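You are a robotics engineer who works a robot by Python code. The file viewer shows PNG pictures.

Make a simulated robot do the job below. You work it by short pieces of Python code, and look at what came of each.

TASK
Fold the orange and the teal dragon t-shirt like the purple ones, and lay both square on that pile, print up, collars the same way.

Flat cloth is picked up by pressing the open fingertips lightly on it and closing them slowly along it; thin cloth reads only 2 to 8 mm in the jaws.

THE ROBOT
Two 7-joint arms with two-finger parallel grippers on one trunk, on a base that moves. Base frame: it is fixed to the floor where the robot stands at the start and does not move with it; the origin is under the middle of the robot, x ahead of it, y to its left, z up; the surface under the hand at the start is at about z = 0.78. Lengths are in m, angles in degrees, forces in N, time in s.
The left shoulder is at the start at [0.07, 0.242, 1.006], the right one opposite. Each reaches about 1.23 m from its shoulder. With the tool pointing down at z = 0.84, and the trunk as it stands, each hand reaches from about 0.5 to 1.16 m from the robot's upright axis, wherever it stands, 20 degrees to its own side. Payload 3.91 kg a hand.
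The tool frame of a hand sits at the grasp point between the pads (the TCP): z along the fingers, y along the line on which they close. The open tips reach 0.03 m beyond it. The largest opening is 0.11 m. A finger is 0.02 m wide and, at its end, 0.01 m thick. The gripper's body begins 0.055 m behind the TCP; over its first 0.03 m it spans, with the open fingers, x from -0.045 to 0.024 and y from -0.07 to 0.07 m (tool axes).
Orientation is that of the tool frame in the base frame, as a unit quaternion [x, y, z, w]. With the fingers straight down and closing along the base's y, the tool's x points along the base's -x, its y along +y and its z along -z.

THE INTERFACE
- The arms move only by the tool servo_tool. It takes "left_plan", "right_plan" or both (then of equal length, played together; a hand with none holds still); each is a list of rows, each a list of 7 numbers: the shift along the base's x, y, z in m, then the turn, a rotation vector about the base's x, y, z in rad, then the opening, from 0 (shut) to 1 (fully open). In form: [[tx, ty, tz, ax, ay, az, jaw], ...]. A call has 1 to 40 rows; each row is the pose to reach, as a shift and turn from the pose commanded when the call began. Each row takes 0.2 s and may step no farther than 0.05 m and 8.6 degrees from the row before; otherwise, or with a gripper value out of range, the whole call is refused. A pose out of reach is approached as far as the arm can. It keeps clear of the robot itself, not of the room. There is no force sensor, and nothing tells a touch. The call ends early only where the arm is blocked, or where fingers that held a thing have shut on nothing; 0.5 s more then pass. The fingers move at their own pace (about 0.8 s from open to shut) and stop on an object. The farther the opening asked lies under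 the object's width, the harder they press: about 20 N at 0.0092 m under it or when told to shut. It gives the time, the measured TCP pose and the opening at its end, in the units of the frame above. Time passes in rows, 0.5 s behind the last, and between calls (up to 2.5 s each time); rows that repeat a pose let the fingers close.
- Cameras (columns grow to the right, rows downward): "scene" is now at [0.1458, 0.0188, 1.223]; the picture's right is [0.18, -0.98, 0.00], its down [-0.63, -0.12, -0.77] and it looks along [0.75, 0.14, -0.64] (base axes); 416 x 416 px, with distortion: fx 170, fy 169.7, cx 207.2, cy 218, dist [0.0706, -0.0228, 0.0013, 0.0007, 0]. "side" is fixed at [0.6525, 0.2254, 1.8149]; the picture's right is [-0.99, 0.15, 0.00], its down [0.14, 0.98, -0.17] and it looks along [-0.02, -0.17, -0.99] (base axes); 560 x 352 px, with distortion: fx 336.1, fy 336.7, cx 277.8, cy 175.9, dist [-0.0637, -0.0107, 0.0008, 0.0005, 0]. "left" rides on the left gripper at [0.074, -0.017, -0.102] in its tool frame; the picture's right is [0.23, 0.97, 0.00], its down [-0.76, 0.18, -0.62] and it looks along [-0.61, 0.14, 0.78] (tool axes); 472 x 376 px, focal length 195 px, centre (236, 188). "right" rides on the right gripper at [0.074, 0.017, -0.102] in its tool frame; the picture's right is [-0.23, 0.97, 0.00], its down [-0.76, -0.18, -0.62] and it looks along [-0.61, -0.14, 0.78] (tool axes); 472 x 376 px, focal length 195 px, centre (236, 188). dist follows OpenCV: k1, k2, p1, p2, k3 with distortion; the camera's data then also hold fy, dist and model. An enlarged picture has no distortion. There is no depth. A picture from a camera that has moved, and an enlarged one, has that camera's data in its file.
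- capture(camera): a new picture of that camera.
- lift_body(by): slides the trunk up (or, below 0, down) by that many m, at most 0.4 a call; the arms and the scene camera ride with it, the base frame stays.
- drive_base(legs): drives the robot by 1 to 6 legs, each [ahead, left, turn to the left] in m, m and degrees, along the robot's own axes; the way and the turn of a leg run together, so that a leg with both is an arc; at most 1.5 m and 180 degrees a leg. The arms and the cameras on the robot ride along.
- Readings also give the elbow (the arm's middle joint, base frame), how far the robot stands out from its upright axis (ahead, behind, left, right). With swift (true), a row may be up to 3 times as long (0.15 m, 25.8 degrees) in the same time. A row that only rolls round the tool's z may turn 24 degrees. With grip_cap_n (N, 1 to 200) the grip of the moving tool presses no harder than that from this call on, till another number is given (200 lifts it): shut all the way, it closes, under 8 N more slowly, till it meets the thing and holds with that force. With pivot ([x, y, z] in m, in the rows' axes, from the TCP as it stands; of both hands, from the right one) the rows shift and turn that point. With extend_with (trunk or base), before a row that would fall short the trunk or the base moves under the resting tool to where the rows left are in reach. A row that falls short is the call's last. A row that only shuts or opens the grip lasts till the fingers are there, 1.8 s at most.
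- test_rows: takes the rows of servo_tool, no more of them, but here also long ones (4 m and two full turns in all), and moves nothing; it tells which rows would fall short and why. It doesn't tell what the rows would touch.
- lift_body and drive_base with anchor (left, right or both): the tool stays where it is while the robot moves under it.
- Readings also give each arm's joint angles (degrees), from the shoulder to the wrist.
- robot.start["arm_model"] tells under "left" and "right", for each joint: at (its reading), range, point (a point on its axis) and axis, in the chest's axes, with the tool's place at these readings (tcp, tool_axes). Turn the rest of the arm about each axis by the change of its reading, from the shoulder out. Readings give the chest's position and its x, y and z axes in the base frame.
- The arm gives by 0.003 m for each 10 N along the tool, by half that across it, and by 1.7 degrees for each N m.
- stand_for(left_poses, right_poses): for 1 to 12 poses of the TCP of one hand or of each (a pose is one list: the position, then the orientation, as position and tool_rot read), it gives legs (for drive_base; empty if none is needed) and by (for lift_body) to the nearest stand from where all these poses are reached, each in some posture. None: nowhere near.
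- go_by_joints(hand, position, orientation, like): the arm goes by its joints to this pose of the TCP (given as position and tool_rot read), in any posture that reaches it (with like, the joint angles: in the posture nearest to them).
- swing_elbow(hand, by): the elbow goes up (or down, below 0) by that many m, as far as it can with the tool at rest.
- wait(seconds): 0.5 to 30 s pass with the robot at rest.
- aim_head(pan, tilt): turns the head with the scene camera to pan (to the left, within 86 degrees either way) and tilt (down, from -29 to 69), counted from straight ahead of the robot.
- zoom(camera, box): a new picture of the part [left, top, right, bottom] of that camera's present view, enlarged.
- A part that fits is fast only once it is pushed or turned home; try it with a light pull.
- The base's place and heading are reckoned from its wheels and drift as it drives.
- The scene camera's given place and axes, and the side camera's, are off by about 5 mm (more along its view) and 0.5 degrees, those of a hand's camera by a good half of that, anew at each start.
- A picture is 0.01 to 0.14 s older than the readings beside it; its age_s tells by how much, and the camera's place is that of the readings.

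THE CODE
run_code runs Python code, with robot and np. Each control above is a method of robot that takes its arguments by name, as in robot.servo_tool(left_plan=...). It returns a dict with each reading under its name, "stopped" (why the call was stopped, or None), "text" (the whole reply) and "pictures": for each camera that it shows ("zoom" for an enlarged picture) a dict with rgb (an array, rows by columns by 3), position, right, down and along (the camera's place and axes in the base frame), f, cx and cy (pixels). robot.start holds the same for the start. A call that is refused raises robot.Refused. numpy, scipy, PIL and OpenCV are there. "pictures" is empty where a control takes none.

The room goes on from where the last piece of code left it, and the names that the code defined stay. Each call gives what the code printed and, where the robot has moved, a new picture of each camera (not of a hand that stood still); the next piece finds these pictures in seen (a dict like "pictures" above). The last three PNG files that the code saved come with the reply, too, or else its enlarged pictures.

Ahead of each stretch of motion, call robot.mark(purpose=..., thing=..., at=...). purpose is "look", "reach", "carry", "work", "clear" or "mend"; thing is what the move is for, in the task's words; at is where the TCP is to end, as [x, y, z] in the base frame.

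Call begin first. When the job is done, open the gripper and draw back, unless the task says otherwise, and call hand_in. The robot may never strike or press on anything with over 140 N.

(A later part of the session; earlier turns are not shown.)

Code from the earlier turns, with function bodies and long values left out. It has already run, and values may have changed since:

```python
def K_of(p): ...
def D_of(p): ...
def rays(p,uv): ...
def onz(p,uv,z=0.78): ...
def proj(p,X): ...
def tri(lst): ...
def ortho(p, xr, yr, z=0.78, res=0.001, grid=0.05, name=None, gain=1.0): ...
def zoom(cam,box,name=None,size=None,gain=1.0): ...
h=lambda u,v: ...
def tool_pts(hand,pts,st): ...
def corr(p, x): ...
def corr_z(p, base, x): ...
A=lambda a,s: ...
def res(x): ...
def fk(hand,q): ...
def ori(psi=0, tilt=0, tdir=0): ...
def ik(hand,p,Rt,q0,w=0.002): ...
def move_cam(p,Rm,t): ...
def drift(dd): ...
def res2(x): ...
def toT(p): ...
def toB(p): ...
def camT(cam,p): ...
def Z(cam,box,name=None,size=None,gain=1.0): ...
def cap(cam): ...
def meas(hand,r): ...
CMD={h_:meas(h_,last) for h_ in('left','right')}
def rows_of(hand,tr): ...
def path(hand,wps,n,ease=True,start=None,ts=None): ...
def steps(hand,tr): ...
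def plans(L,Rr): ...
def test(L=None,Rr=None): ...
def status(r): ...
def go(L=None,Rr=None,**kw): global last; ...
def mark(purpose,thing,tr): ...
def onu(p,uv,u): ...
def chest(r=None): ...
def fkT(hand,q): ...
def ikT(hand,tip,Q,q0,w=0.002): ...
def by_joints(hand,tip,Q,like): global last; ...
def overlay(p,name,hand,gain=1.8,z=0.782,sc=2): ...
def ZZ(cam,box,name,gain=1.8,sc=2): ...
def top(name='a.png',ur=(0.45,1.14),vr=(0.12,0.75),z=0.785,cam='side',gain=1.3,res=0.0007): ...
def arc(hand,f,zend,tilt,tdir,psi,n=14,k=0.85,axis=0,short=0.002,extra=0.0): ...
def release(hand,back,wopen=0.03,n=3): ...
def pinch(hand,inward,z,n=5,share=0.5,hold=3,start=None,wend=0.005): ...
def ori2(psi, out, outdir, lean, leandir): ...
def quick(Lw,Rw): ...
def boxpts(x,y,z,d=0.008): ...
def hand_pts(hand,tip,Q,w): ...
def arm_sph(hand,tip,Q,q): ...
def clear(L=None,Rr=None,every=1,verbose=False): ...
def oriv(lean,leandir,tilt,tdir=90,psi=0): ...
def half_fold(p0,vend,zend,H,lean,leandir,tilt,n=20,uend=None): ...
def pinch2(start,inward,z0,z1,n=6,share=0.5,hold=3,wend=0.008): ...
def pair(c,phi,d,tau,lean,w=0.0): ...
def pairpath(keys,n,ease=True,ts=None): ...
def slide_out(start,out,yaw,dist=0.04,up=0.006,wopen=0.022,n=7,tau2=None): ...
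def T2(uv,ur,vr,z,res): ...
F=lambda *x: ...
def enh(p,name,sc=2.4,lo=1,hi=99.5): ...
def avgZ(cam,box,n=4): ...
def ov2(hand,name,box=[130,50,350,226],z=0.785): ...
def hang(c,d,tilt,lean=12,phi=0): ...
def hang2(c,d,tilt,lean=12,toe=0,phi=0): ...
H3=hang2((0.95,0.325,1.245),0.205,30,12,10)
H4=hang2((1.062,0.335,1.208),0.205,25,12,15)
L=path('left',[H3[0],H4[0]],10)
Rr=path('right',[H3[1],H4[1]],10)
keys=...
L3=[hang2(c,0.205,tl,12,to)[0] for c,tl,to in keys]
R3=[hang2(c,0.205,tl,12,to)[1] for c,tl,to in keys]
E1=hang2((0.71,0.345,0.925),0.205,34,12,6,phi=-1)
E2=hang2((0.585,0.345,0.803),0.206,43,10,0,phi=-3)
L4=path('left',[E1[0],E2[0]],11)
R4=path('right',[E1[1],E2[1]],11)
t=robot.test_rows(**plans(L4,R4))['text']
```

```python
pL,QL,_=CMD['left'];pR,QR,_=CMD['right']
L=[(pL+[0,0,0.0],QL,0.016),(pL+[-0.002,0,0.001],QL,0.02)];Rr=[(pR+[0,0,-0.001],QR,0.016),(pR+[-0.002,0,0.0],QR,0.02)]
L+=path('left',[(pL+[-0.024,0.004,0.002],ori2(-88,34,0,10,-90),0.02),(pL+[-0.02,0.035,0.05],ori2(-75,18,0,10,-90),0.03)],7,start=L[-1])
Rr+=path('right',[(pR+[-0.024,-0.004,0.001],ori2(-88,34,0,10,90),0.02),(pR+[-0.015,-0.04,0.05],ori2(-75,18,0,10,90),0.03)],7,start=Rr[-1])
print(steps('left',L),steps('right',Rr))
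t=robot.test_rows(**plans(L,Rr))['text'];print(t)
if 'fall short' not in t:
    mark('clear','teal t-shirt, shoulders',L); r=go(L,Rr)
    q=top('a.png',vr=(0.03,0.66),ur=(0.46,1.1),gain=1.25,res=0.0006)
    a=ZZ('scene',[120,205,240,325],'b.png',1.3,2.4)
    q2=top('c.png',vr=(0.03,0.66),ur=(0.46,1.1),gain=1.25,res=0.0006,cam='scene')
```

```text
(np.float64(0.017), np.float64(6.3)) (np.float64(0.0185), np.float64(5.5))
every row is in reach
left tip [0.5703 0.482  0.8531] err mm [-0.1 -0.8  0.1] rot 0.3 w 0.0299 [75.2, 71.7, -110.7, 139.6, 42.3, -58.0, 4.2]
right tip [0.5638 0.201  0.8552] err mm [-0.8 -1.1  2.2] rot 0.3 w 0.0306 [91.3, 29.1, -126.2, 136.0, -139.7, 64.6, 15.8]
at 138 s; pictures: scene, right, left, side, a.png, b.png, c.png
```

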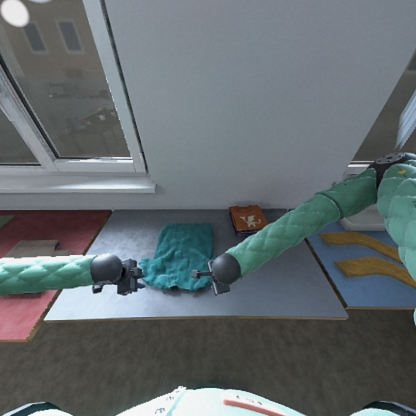

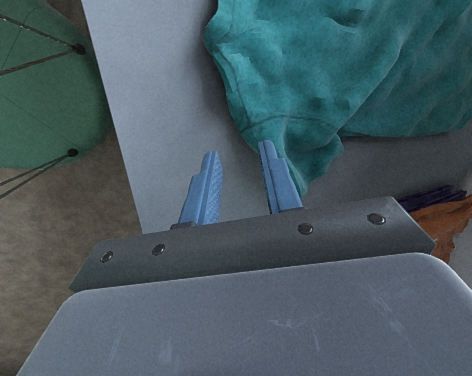

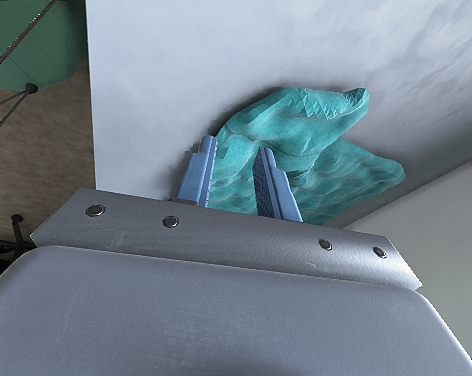

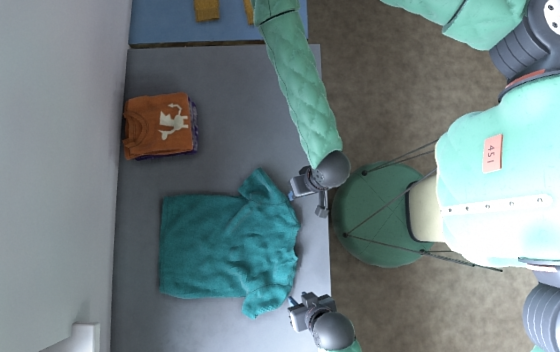

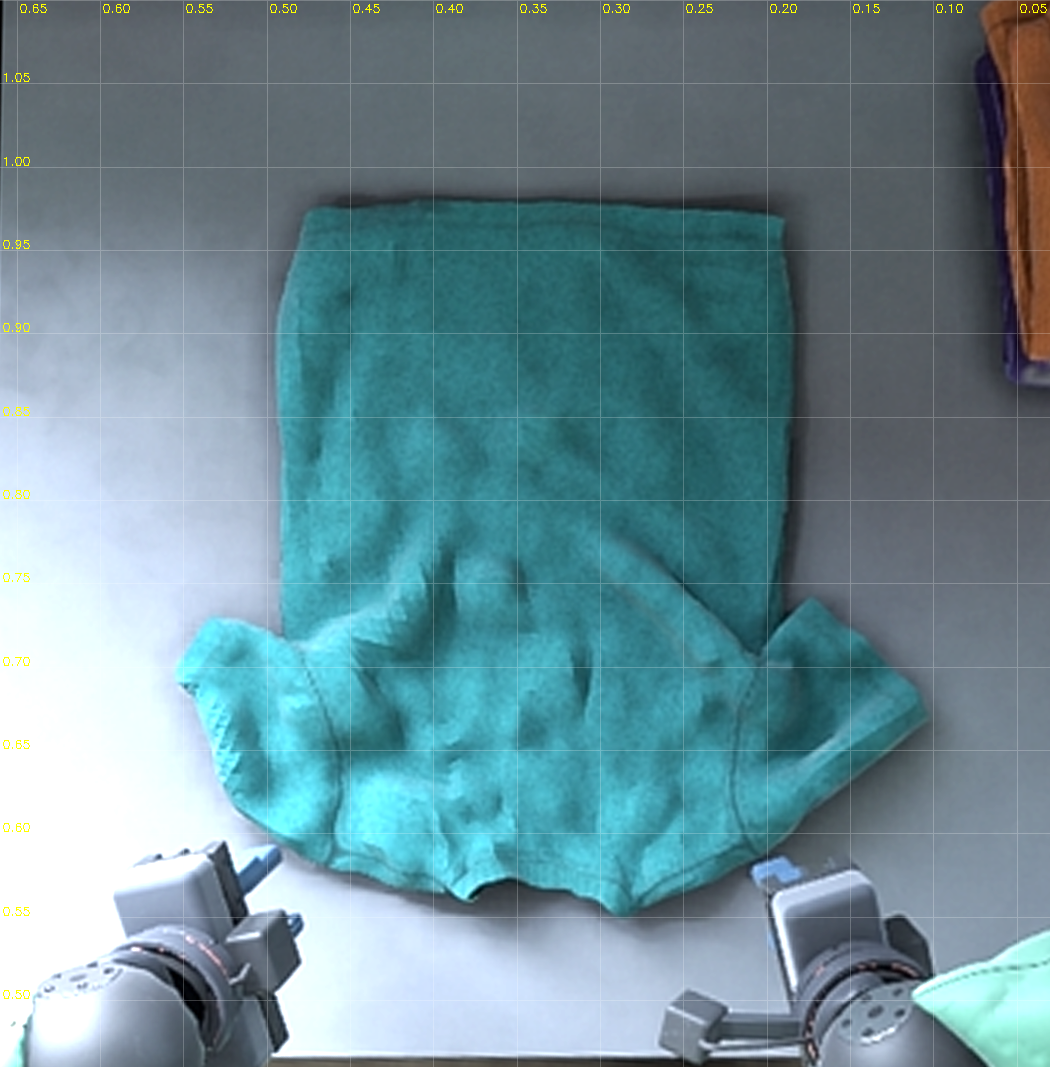

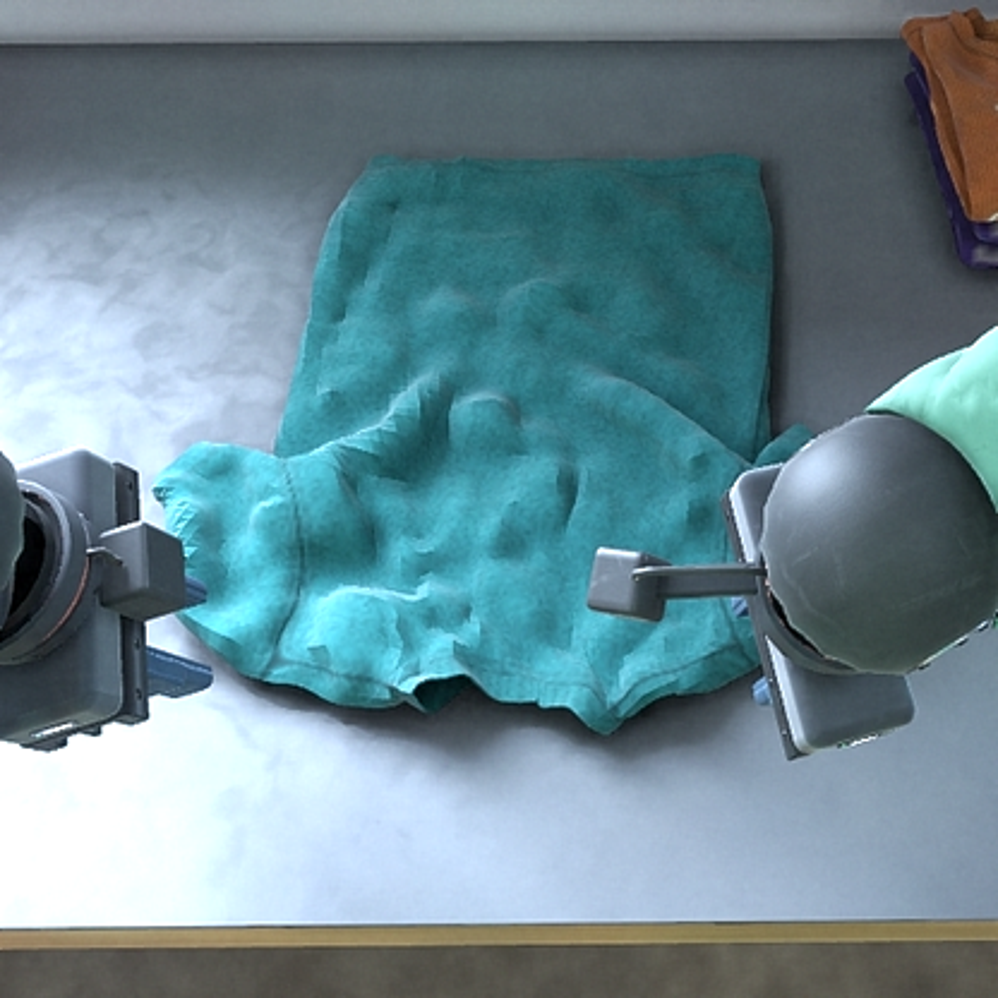

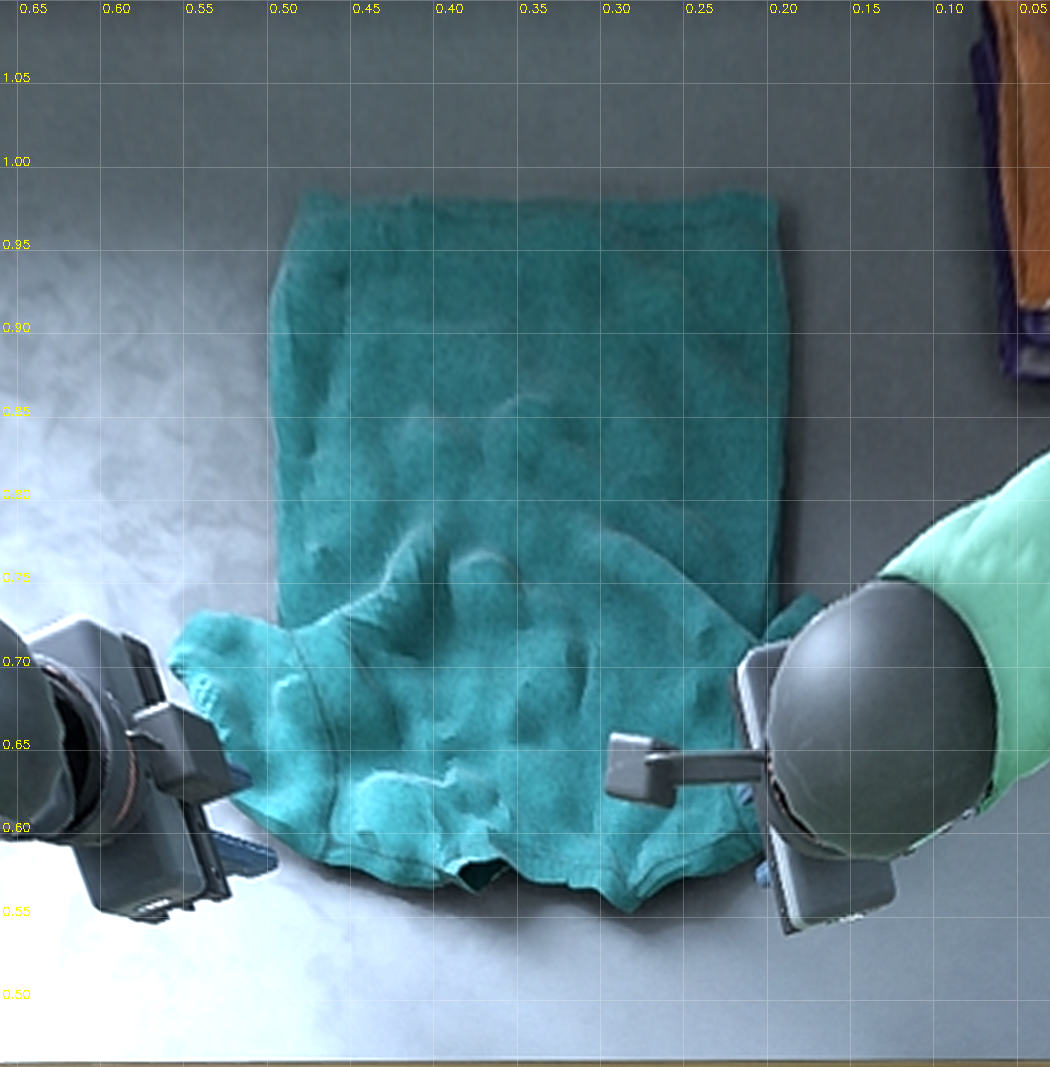

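```python
sl=avgZ('left',[200,65,400,200],3);enh(sl,'a.png')
ss=avgZ('side',[222,278,300,330],3);enh(ss,'b.png')
sr=avgZ('right',[240,60,472,230],3);enh(sr,'c.png')
```

```text
at 138 s; pictures: a.png, b.png, c.png
```

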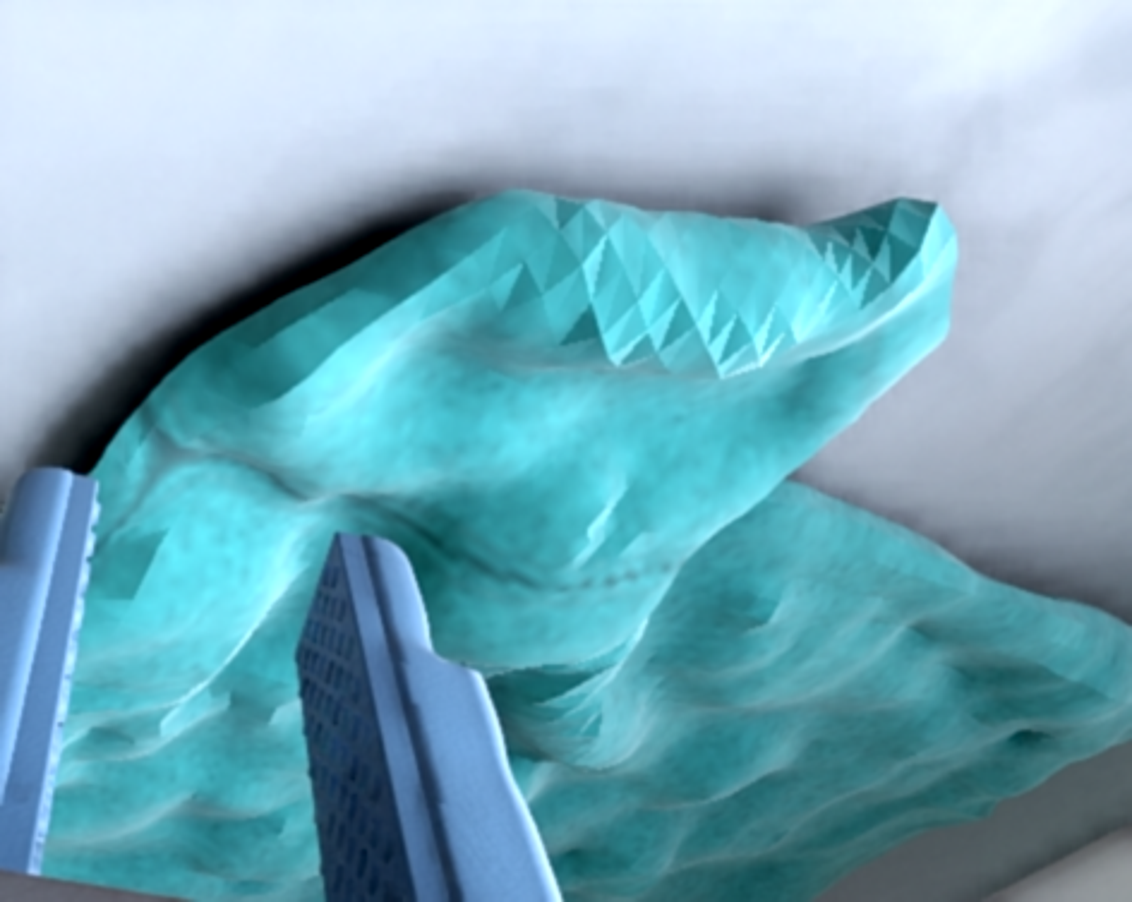

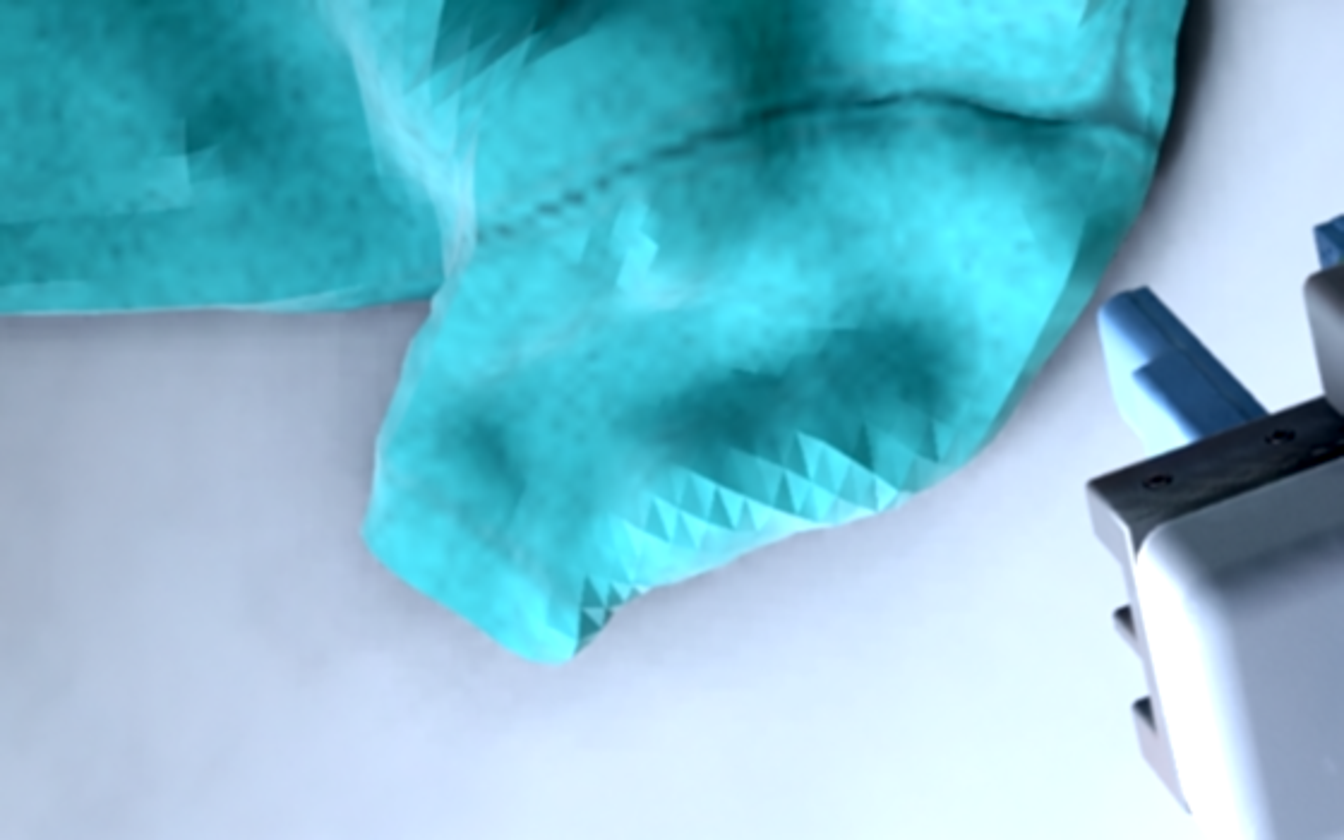

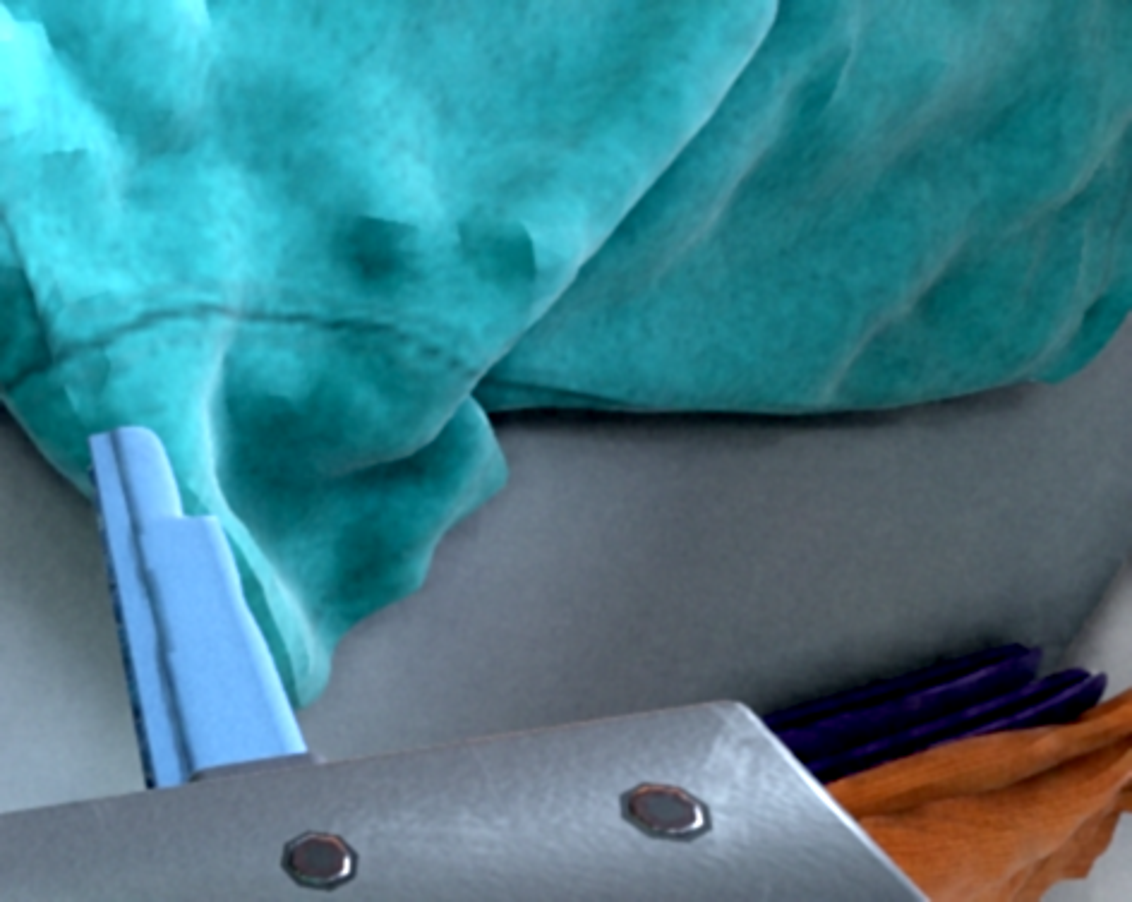

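```python
Q0=ori(0);Qr=ori(-30)
L=path('left',[((0.635,0.52,0.85),ori(-25,5,0),0.04),((0.665,0.529,0.812),Q0,0.04)],13)
Rr=path('right',[((0.64,0.175,0.85),ori(-45,6,0),0.03),((0.68,0.172,0.815),Qr,0.024)],13)
clear(L,Rr,4);print(steps('left',L),steps('right',Rr))
t=robot.test_rows(**plans(L,Rr))['text'];print(t)
if 'fall short' not in t:
    mark('reach','teal t-shirt, sleeves',L); r=go(L,Rr)
    a=ov2('left','a.png');b=ov2('right','b.png')
```

```text
gap (np.float64(0.168), 0, 'hand-hand') body over table 0.094 wall 0.386 sill 0.354 ik err 0.000 q end [  73.   63. -102.  119.   69.  -71.   61.] [  98.   24. -131.  114.  -99.   52.  -60.]
(np.float64(0.0119), np.float64(8.2)) (np.float64(0.013), np.float64(5.1))
every row is in reach
left tip [0.6651 0.5286 0.8119] err mm [ 0.1 -0.4 -0.1] rot 0.3 w 0.0381 [73.0, 63.2, -101.5, 120.7, 68.6, -71.2, 62.0]
right tip [0.6792 0.1704 0.8171] err mm [-0.8 -1.6  2.1] rot 0.2 w 0.0245 [95.9, 26.7, -127.5, 115.5, -102.1, 56.2, -59.2]
at 142 s; pictures: scene, right, left, side, a.png, b.png
```

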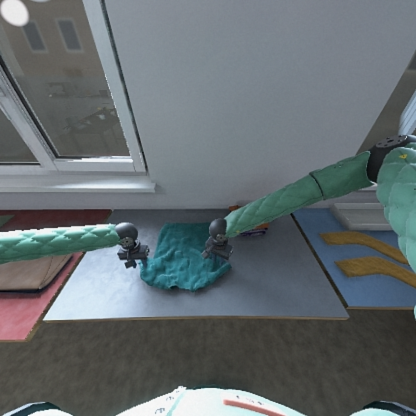

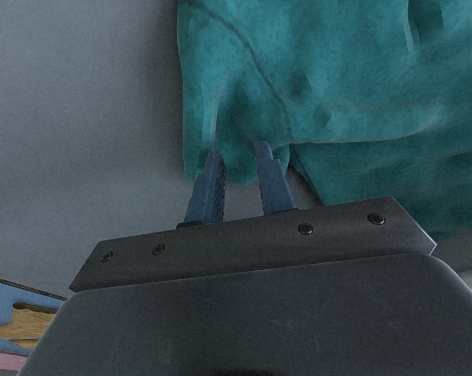

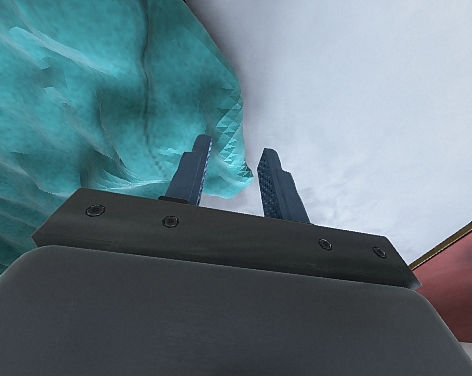

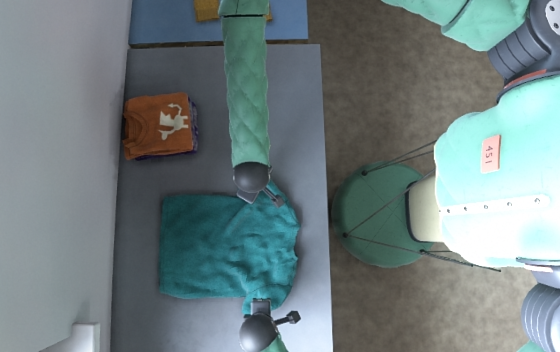

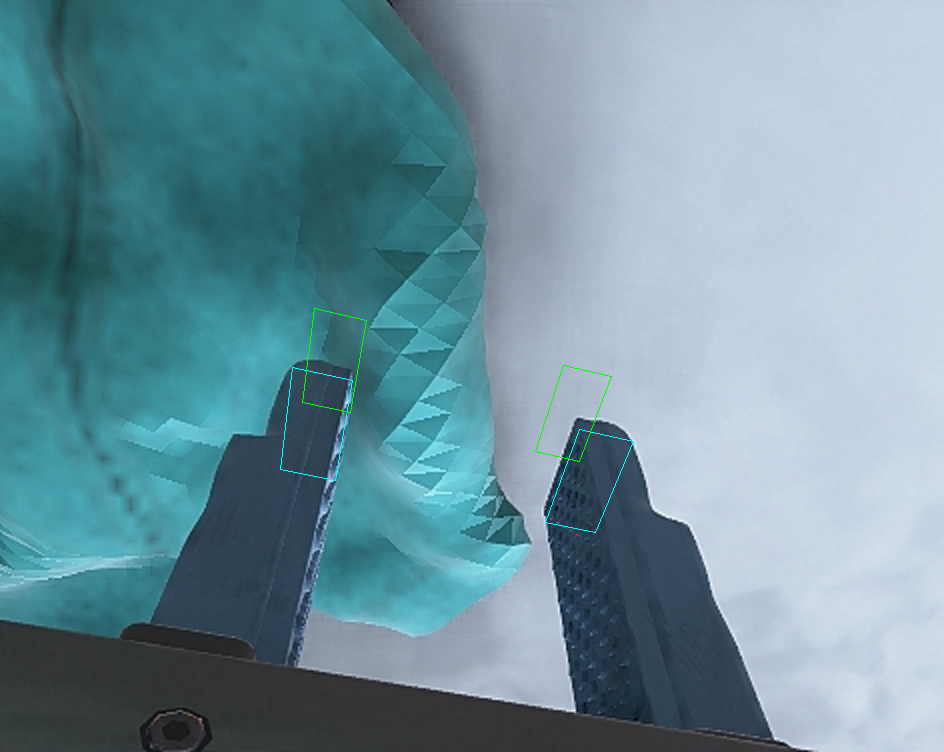

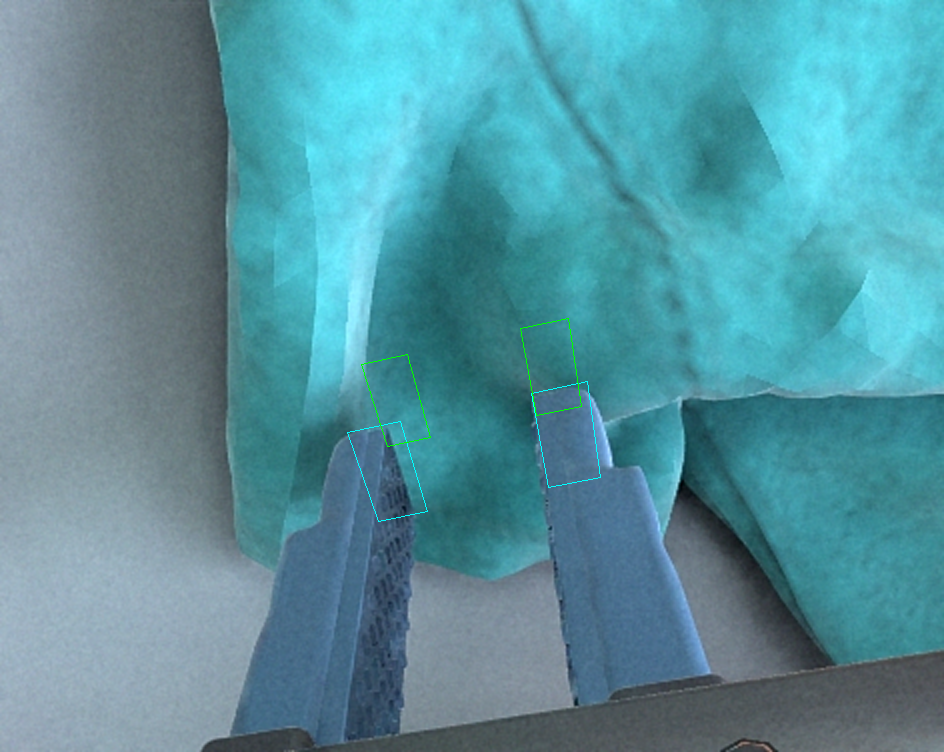

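```python
L=path('left',[((0.666,0.525,0.7815),Q0,0.04)],4);L+=pinch('left',(0,-1,0),0.7812,start=L[-1],share=0.45)
Rr=path('right',[((0.682,0.170,0.7815),Qr,0.024)],5);Rr+=[Rr[-1]]*(len(L)-5)
pL=L[-1][0];pR=Rr[-1][0]
L+=path('left',[(pL+[-0.004,0.012,0.005],Q0,0.0)],4,start=L[-1]);Rr+=path('right',[(pR+[-0.012,-0.012,0.0005],Qr,0.024)],4,start=Rr[-1])
mark('work','teal t-shirt: smooth the chest',L); r=go(L,Rr)
q=top('a.png',vr=(0.03,0.66),ur=(0.46,1.1),gain=1.25,res=0.0006)
a=ZZ('scene',[120,205,240,325],'b.png',1.3,2.4);b=ov2('left','c.png')
```

```text
left tip [0.6622 0.5206 0.7868] err mm [ 0.2 -0.6  0.6] rot 0.3 w 0.0044 [71.7, 61.7, -102.7, 119.6, 66.4, -69.8, 63.4]
right tip [0.6692 0.1565 0.7839] err mm [-0.8 -1.5  1.9] rot 0.1 w 0.0245 [90.9, 29.1, -125.7, 115.2, -106.6, 57.9, -59.3]
at 151 s; pictures: scene, right, left, side, a.png, b.png, c.png
```

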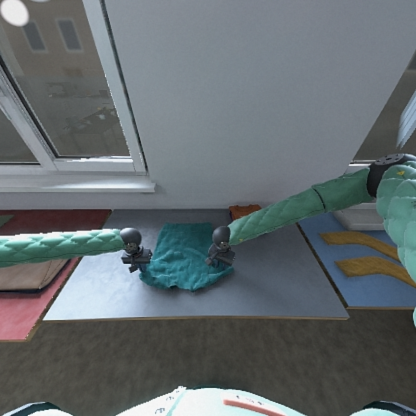

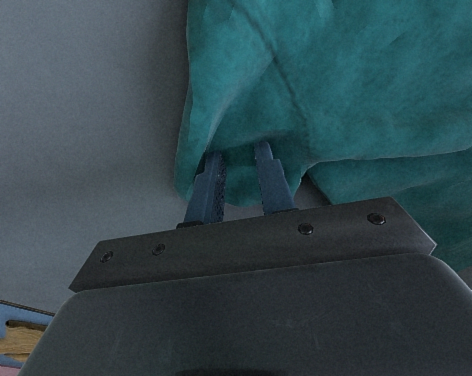

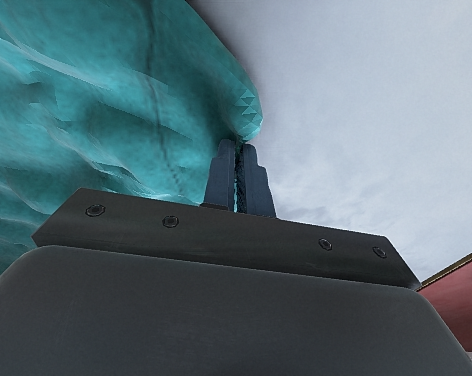

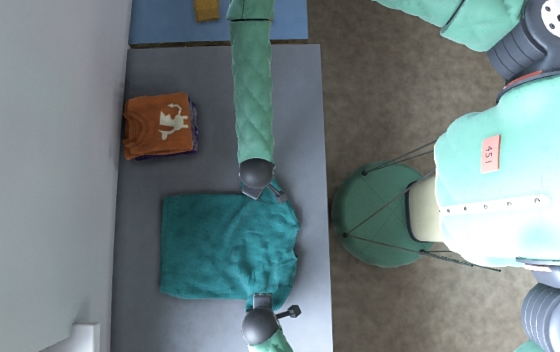

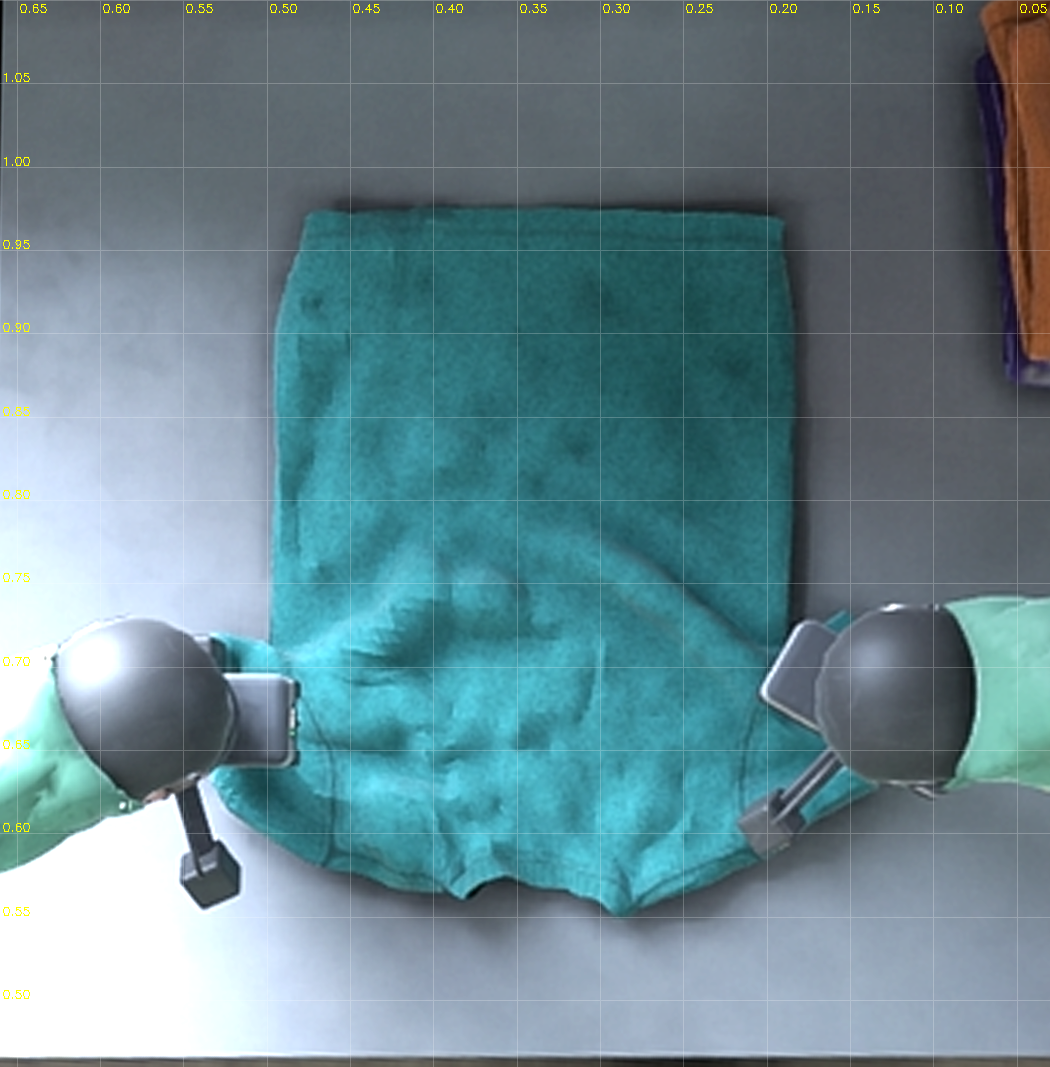

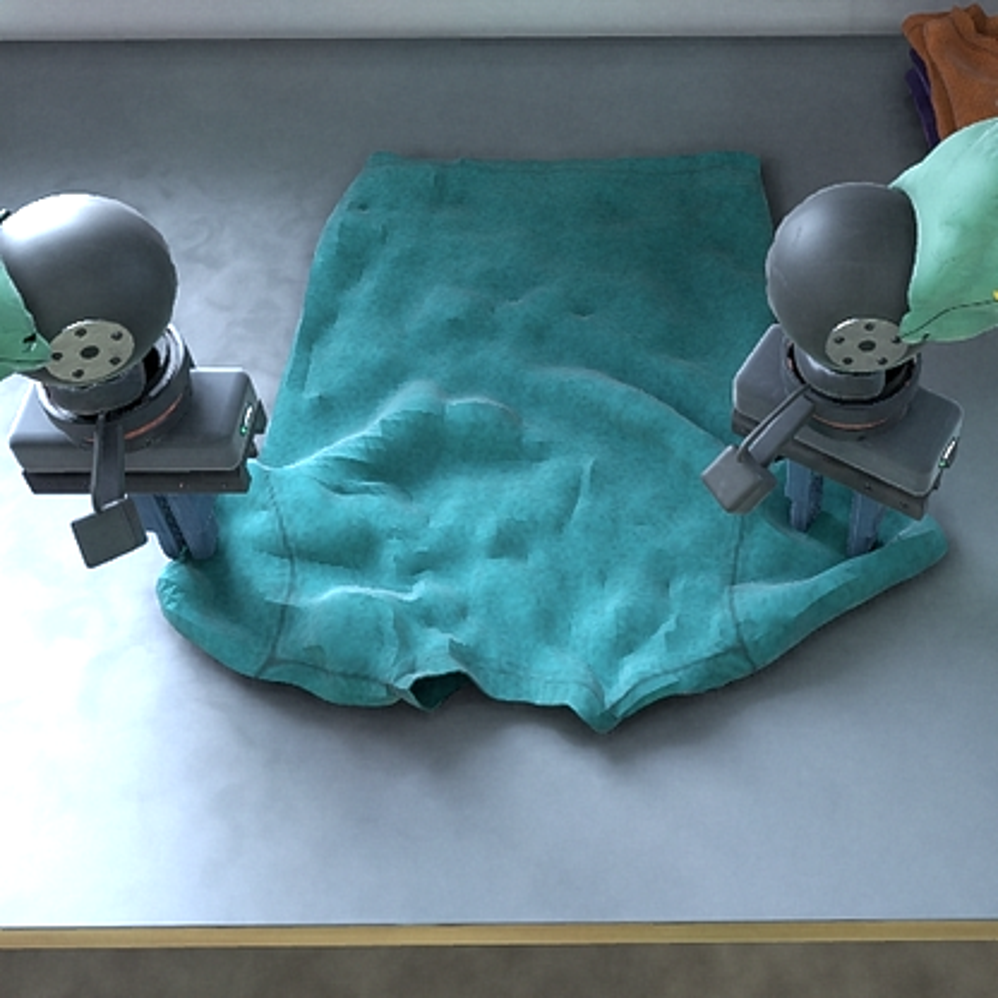

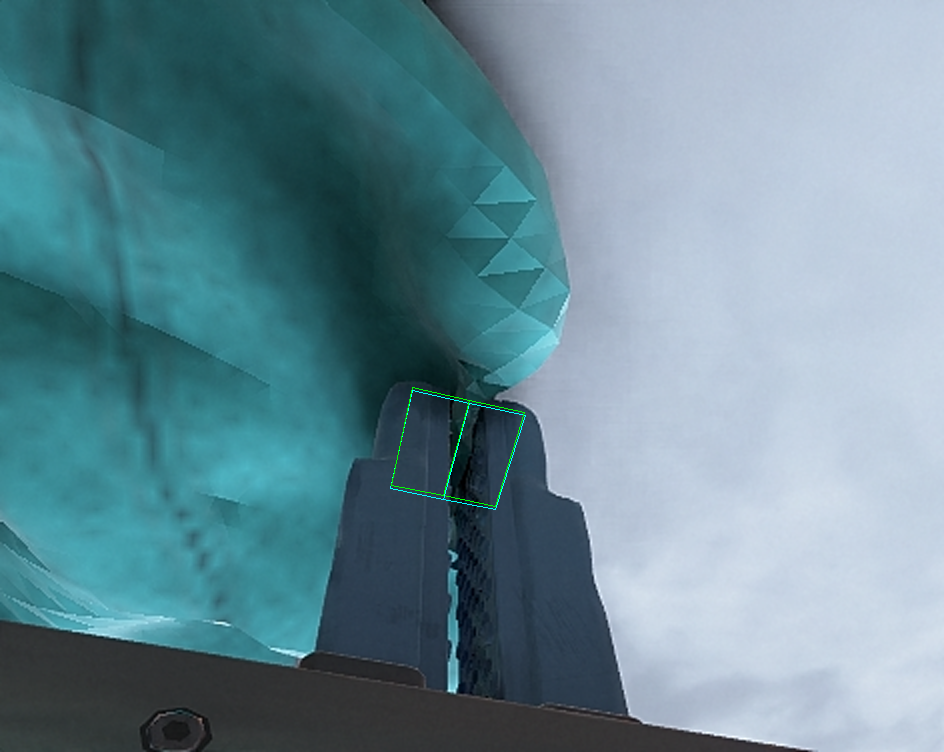

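```python
Rr=path('right',[((0.68,0.165,0.83),ori(-28),0.03),((0.85,0.36,0.87),ori(-10),0.034),((0.95,0.4745,0.808),Q0,0.034)],16)
clear(None,Rr,4);print(steps('right',Rr))
t=robot.test_rows(**plans(None,Rr))['text'];print(t)
if 'fall short' not in t:
    mark('reach','teal t-shirt, left hem corner',Rr); r=go(None,Rr)
    b=ov2('right','b.png');q=top('a.png',vr=(0.03,0.66),ur=(0.46,1.1),gain=1.25,res=0.0006)
```

```text
gap (np.float64(0.103), 8, 'Rhand-Larm') body over table 0.077 wall 0.127 sill 0.071 ik err 0.000 q end [  71.   61. -103.  119.   67.  -69.   62.] [  81.  -10. -111.   46.  -83.   70. -123.]
(np.float64(0.0481), np.float64(2.7))
every row is in reach
left tip [0.6622 0.5208 0.7867] err mm [ 0.2 -0.4  0.5] rot 0.3 w 0.0044 [72.1, 61.6, -103.0, 120.0, 66.4, -70.0, 63.9]
right tip [0.9492 0.4738 0.8099] err mm [-0.8 -0.7  1.9] rot 0.3 w 0.0343 [82.6, -8.7, -112.2, 50.0, -82.0, 68.6, -121.4]
at 155 s; pictures: scene, right, side, b.png, a.png
```

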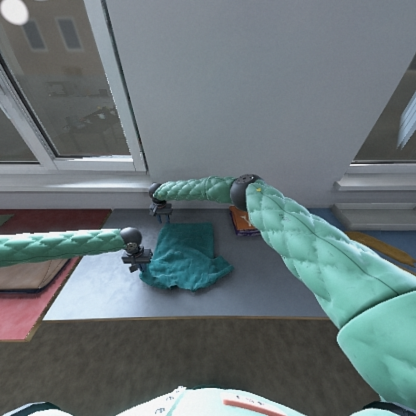

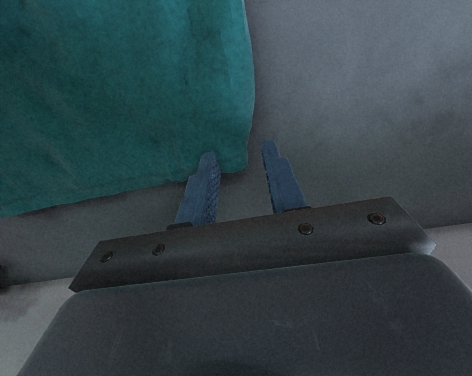

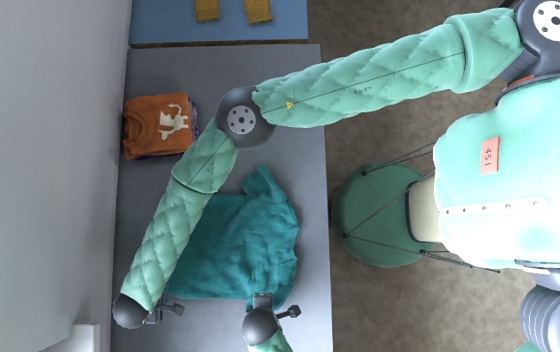

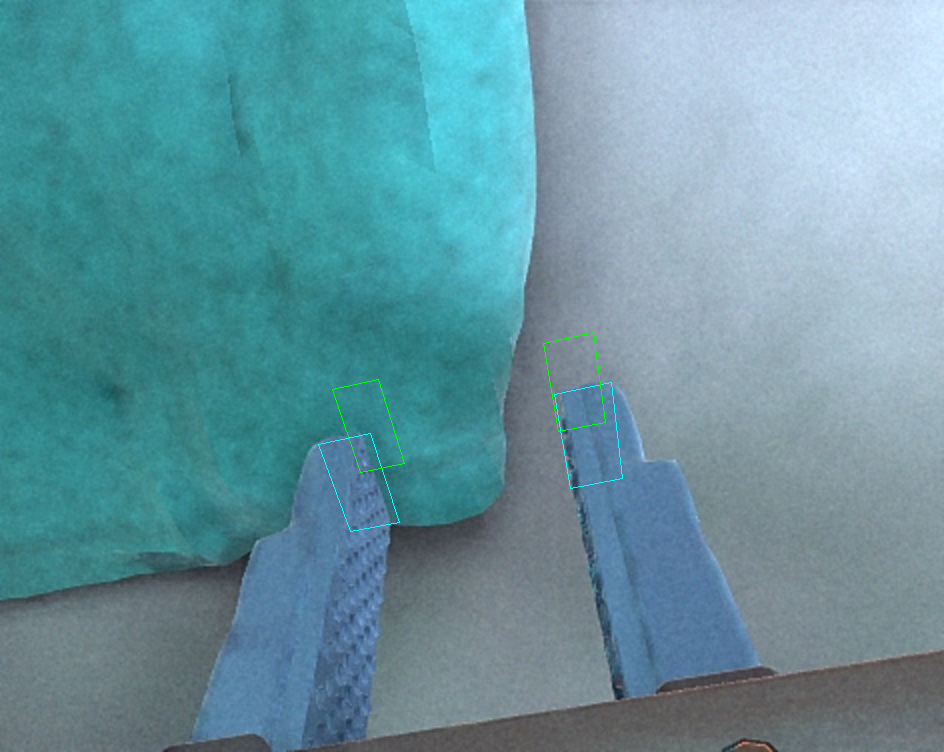

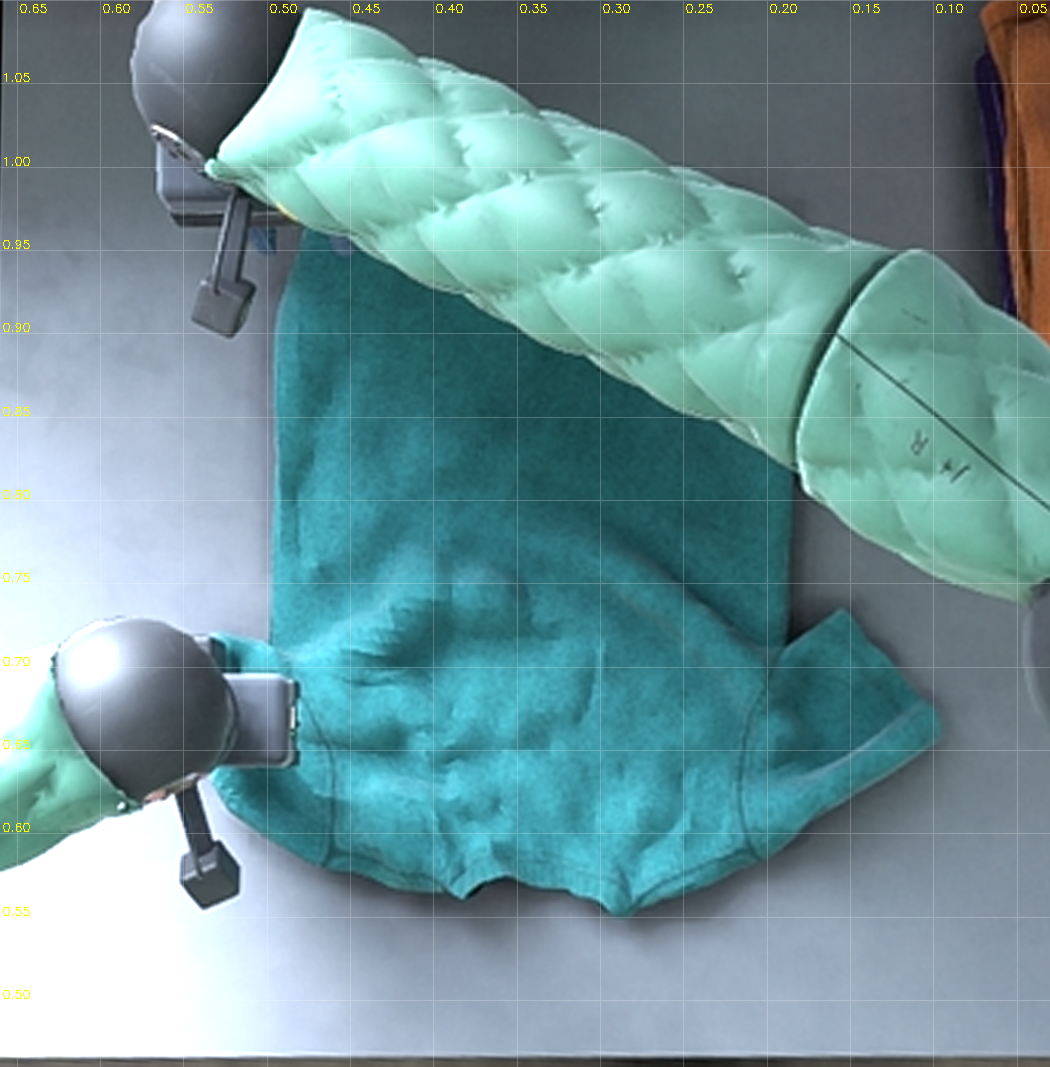

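```python
Rr=path('right',[((0.951,0.4715,0.7795),Q0,0.034)],4);Rr+=pinch('right',(0,-1,0),0.779,start=Rr[-1],n=4,share=0.45)
r=go(None,Rr);b=ov2('right','c.png')
if r['right_grip_width']>0.0015:
    L=arc('left',0.433,0.803,50,90,0,k=0.8,axis=1,n=12);Rr=arc('right',0.428,0.798,50,90,0,k=0.85,axis=1,n=12,extra=0.005)
    clear(L,Rr,3);print(steps('left',L),steps('right',Rr))
    t=robot.test_rows(**plans(L,Rr))['text'];print(t)
    if 'fall short' not in t:
        mark('work','teal t-shirt: fold the left side in',L); r=go(L,Rr)
        q=top('a.png',vr=(0.03,0.66),ur=(0.46,1.1),gain=1.25,res=0.0006);a=ZZ('scene',[130,200,250,320],'b.png',1.3,2.4)
```

```text
left tip [0.662  0.5206 0.7866] err mm [ 0.  -0.6  0.4] rot 0.3 w 0.0044 [72.1, 61.6, -103.0, 119.9, 66.4, -70.0, 63.8]
right tip [0.9508 0.4577 0.7832] err mm [-0.2 -0.8  4.2] rot 0.3 w 0.0048 [81.0, -8.0, -112.9, 49.3, -83.0, 67.5, -122.4]
gap (np.float64(0.094), 11, 'arm-arm') body over table 0.019 wall 0.126 sill 0.083 ik err 0.000 q end [  81.   20. -119.  106.   73. -112.   93.] [  64.   15.  -87.   65.  -67.   43. -152.]
(np.float64(0.0319), np.float64(5.4)) (np.float64(0.0126), np.float64(5.4))
every row is in reach
left tip [0.6625 0.3466 0.8028] err mm [ 0.5 -0.2 -0.2] rot 0.1 w 0.0041 [85.6, 17.5, -125.4, 107.2, 77.6, -106.6, 95.9]
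right tip [0.9501 0.399  0.7997] err mm [-0.9 -0.5  1.7] rot 0.4 w 0.0027 [65.5, 15.4, -87.8, 66.9, -67.5, 42.1, -150.6]
at 166 s; pictures: scene, right, left, side, c.png, a.png, b.png
```

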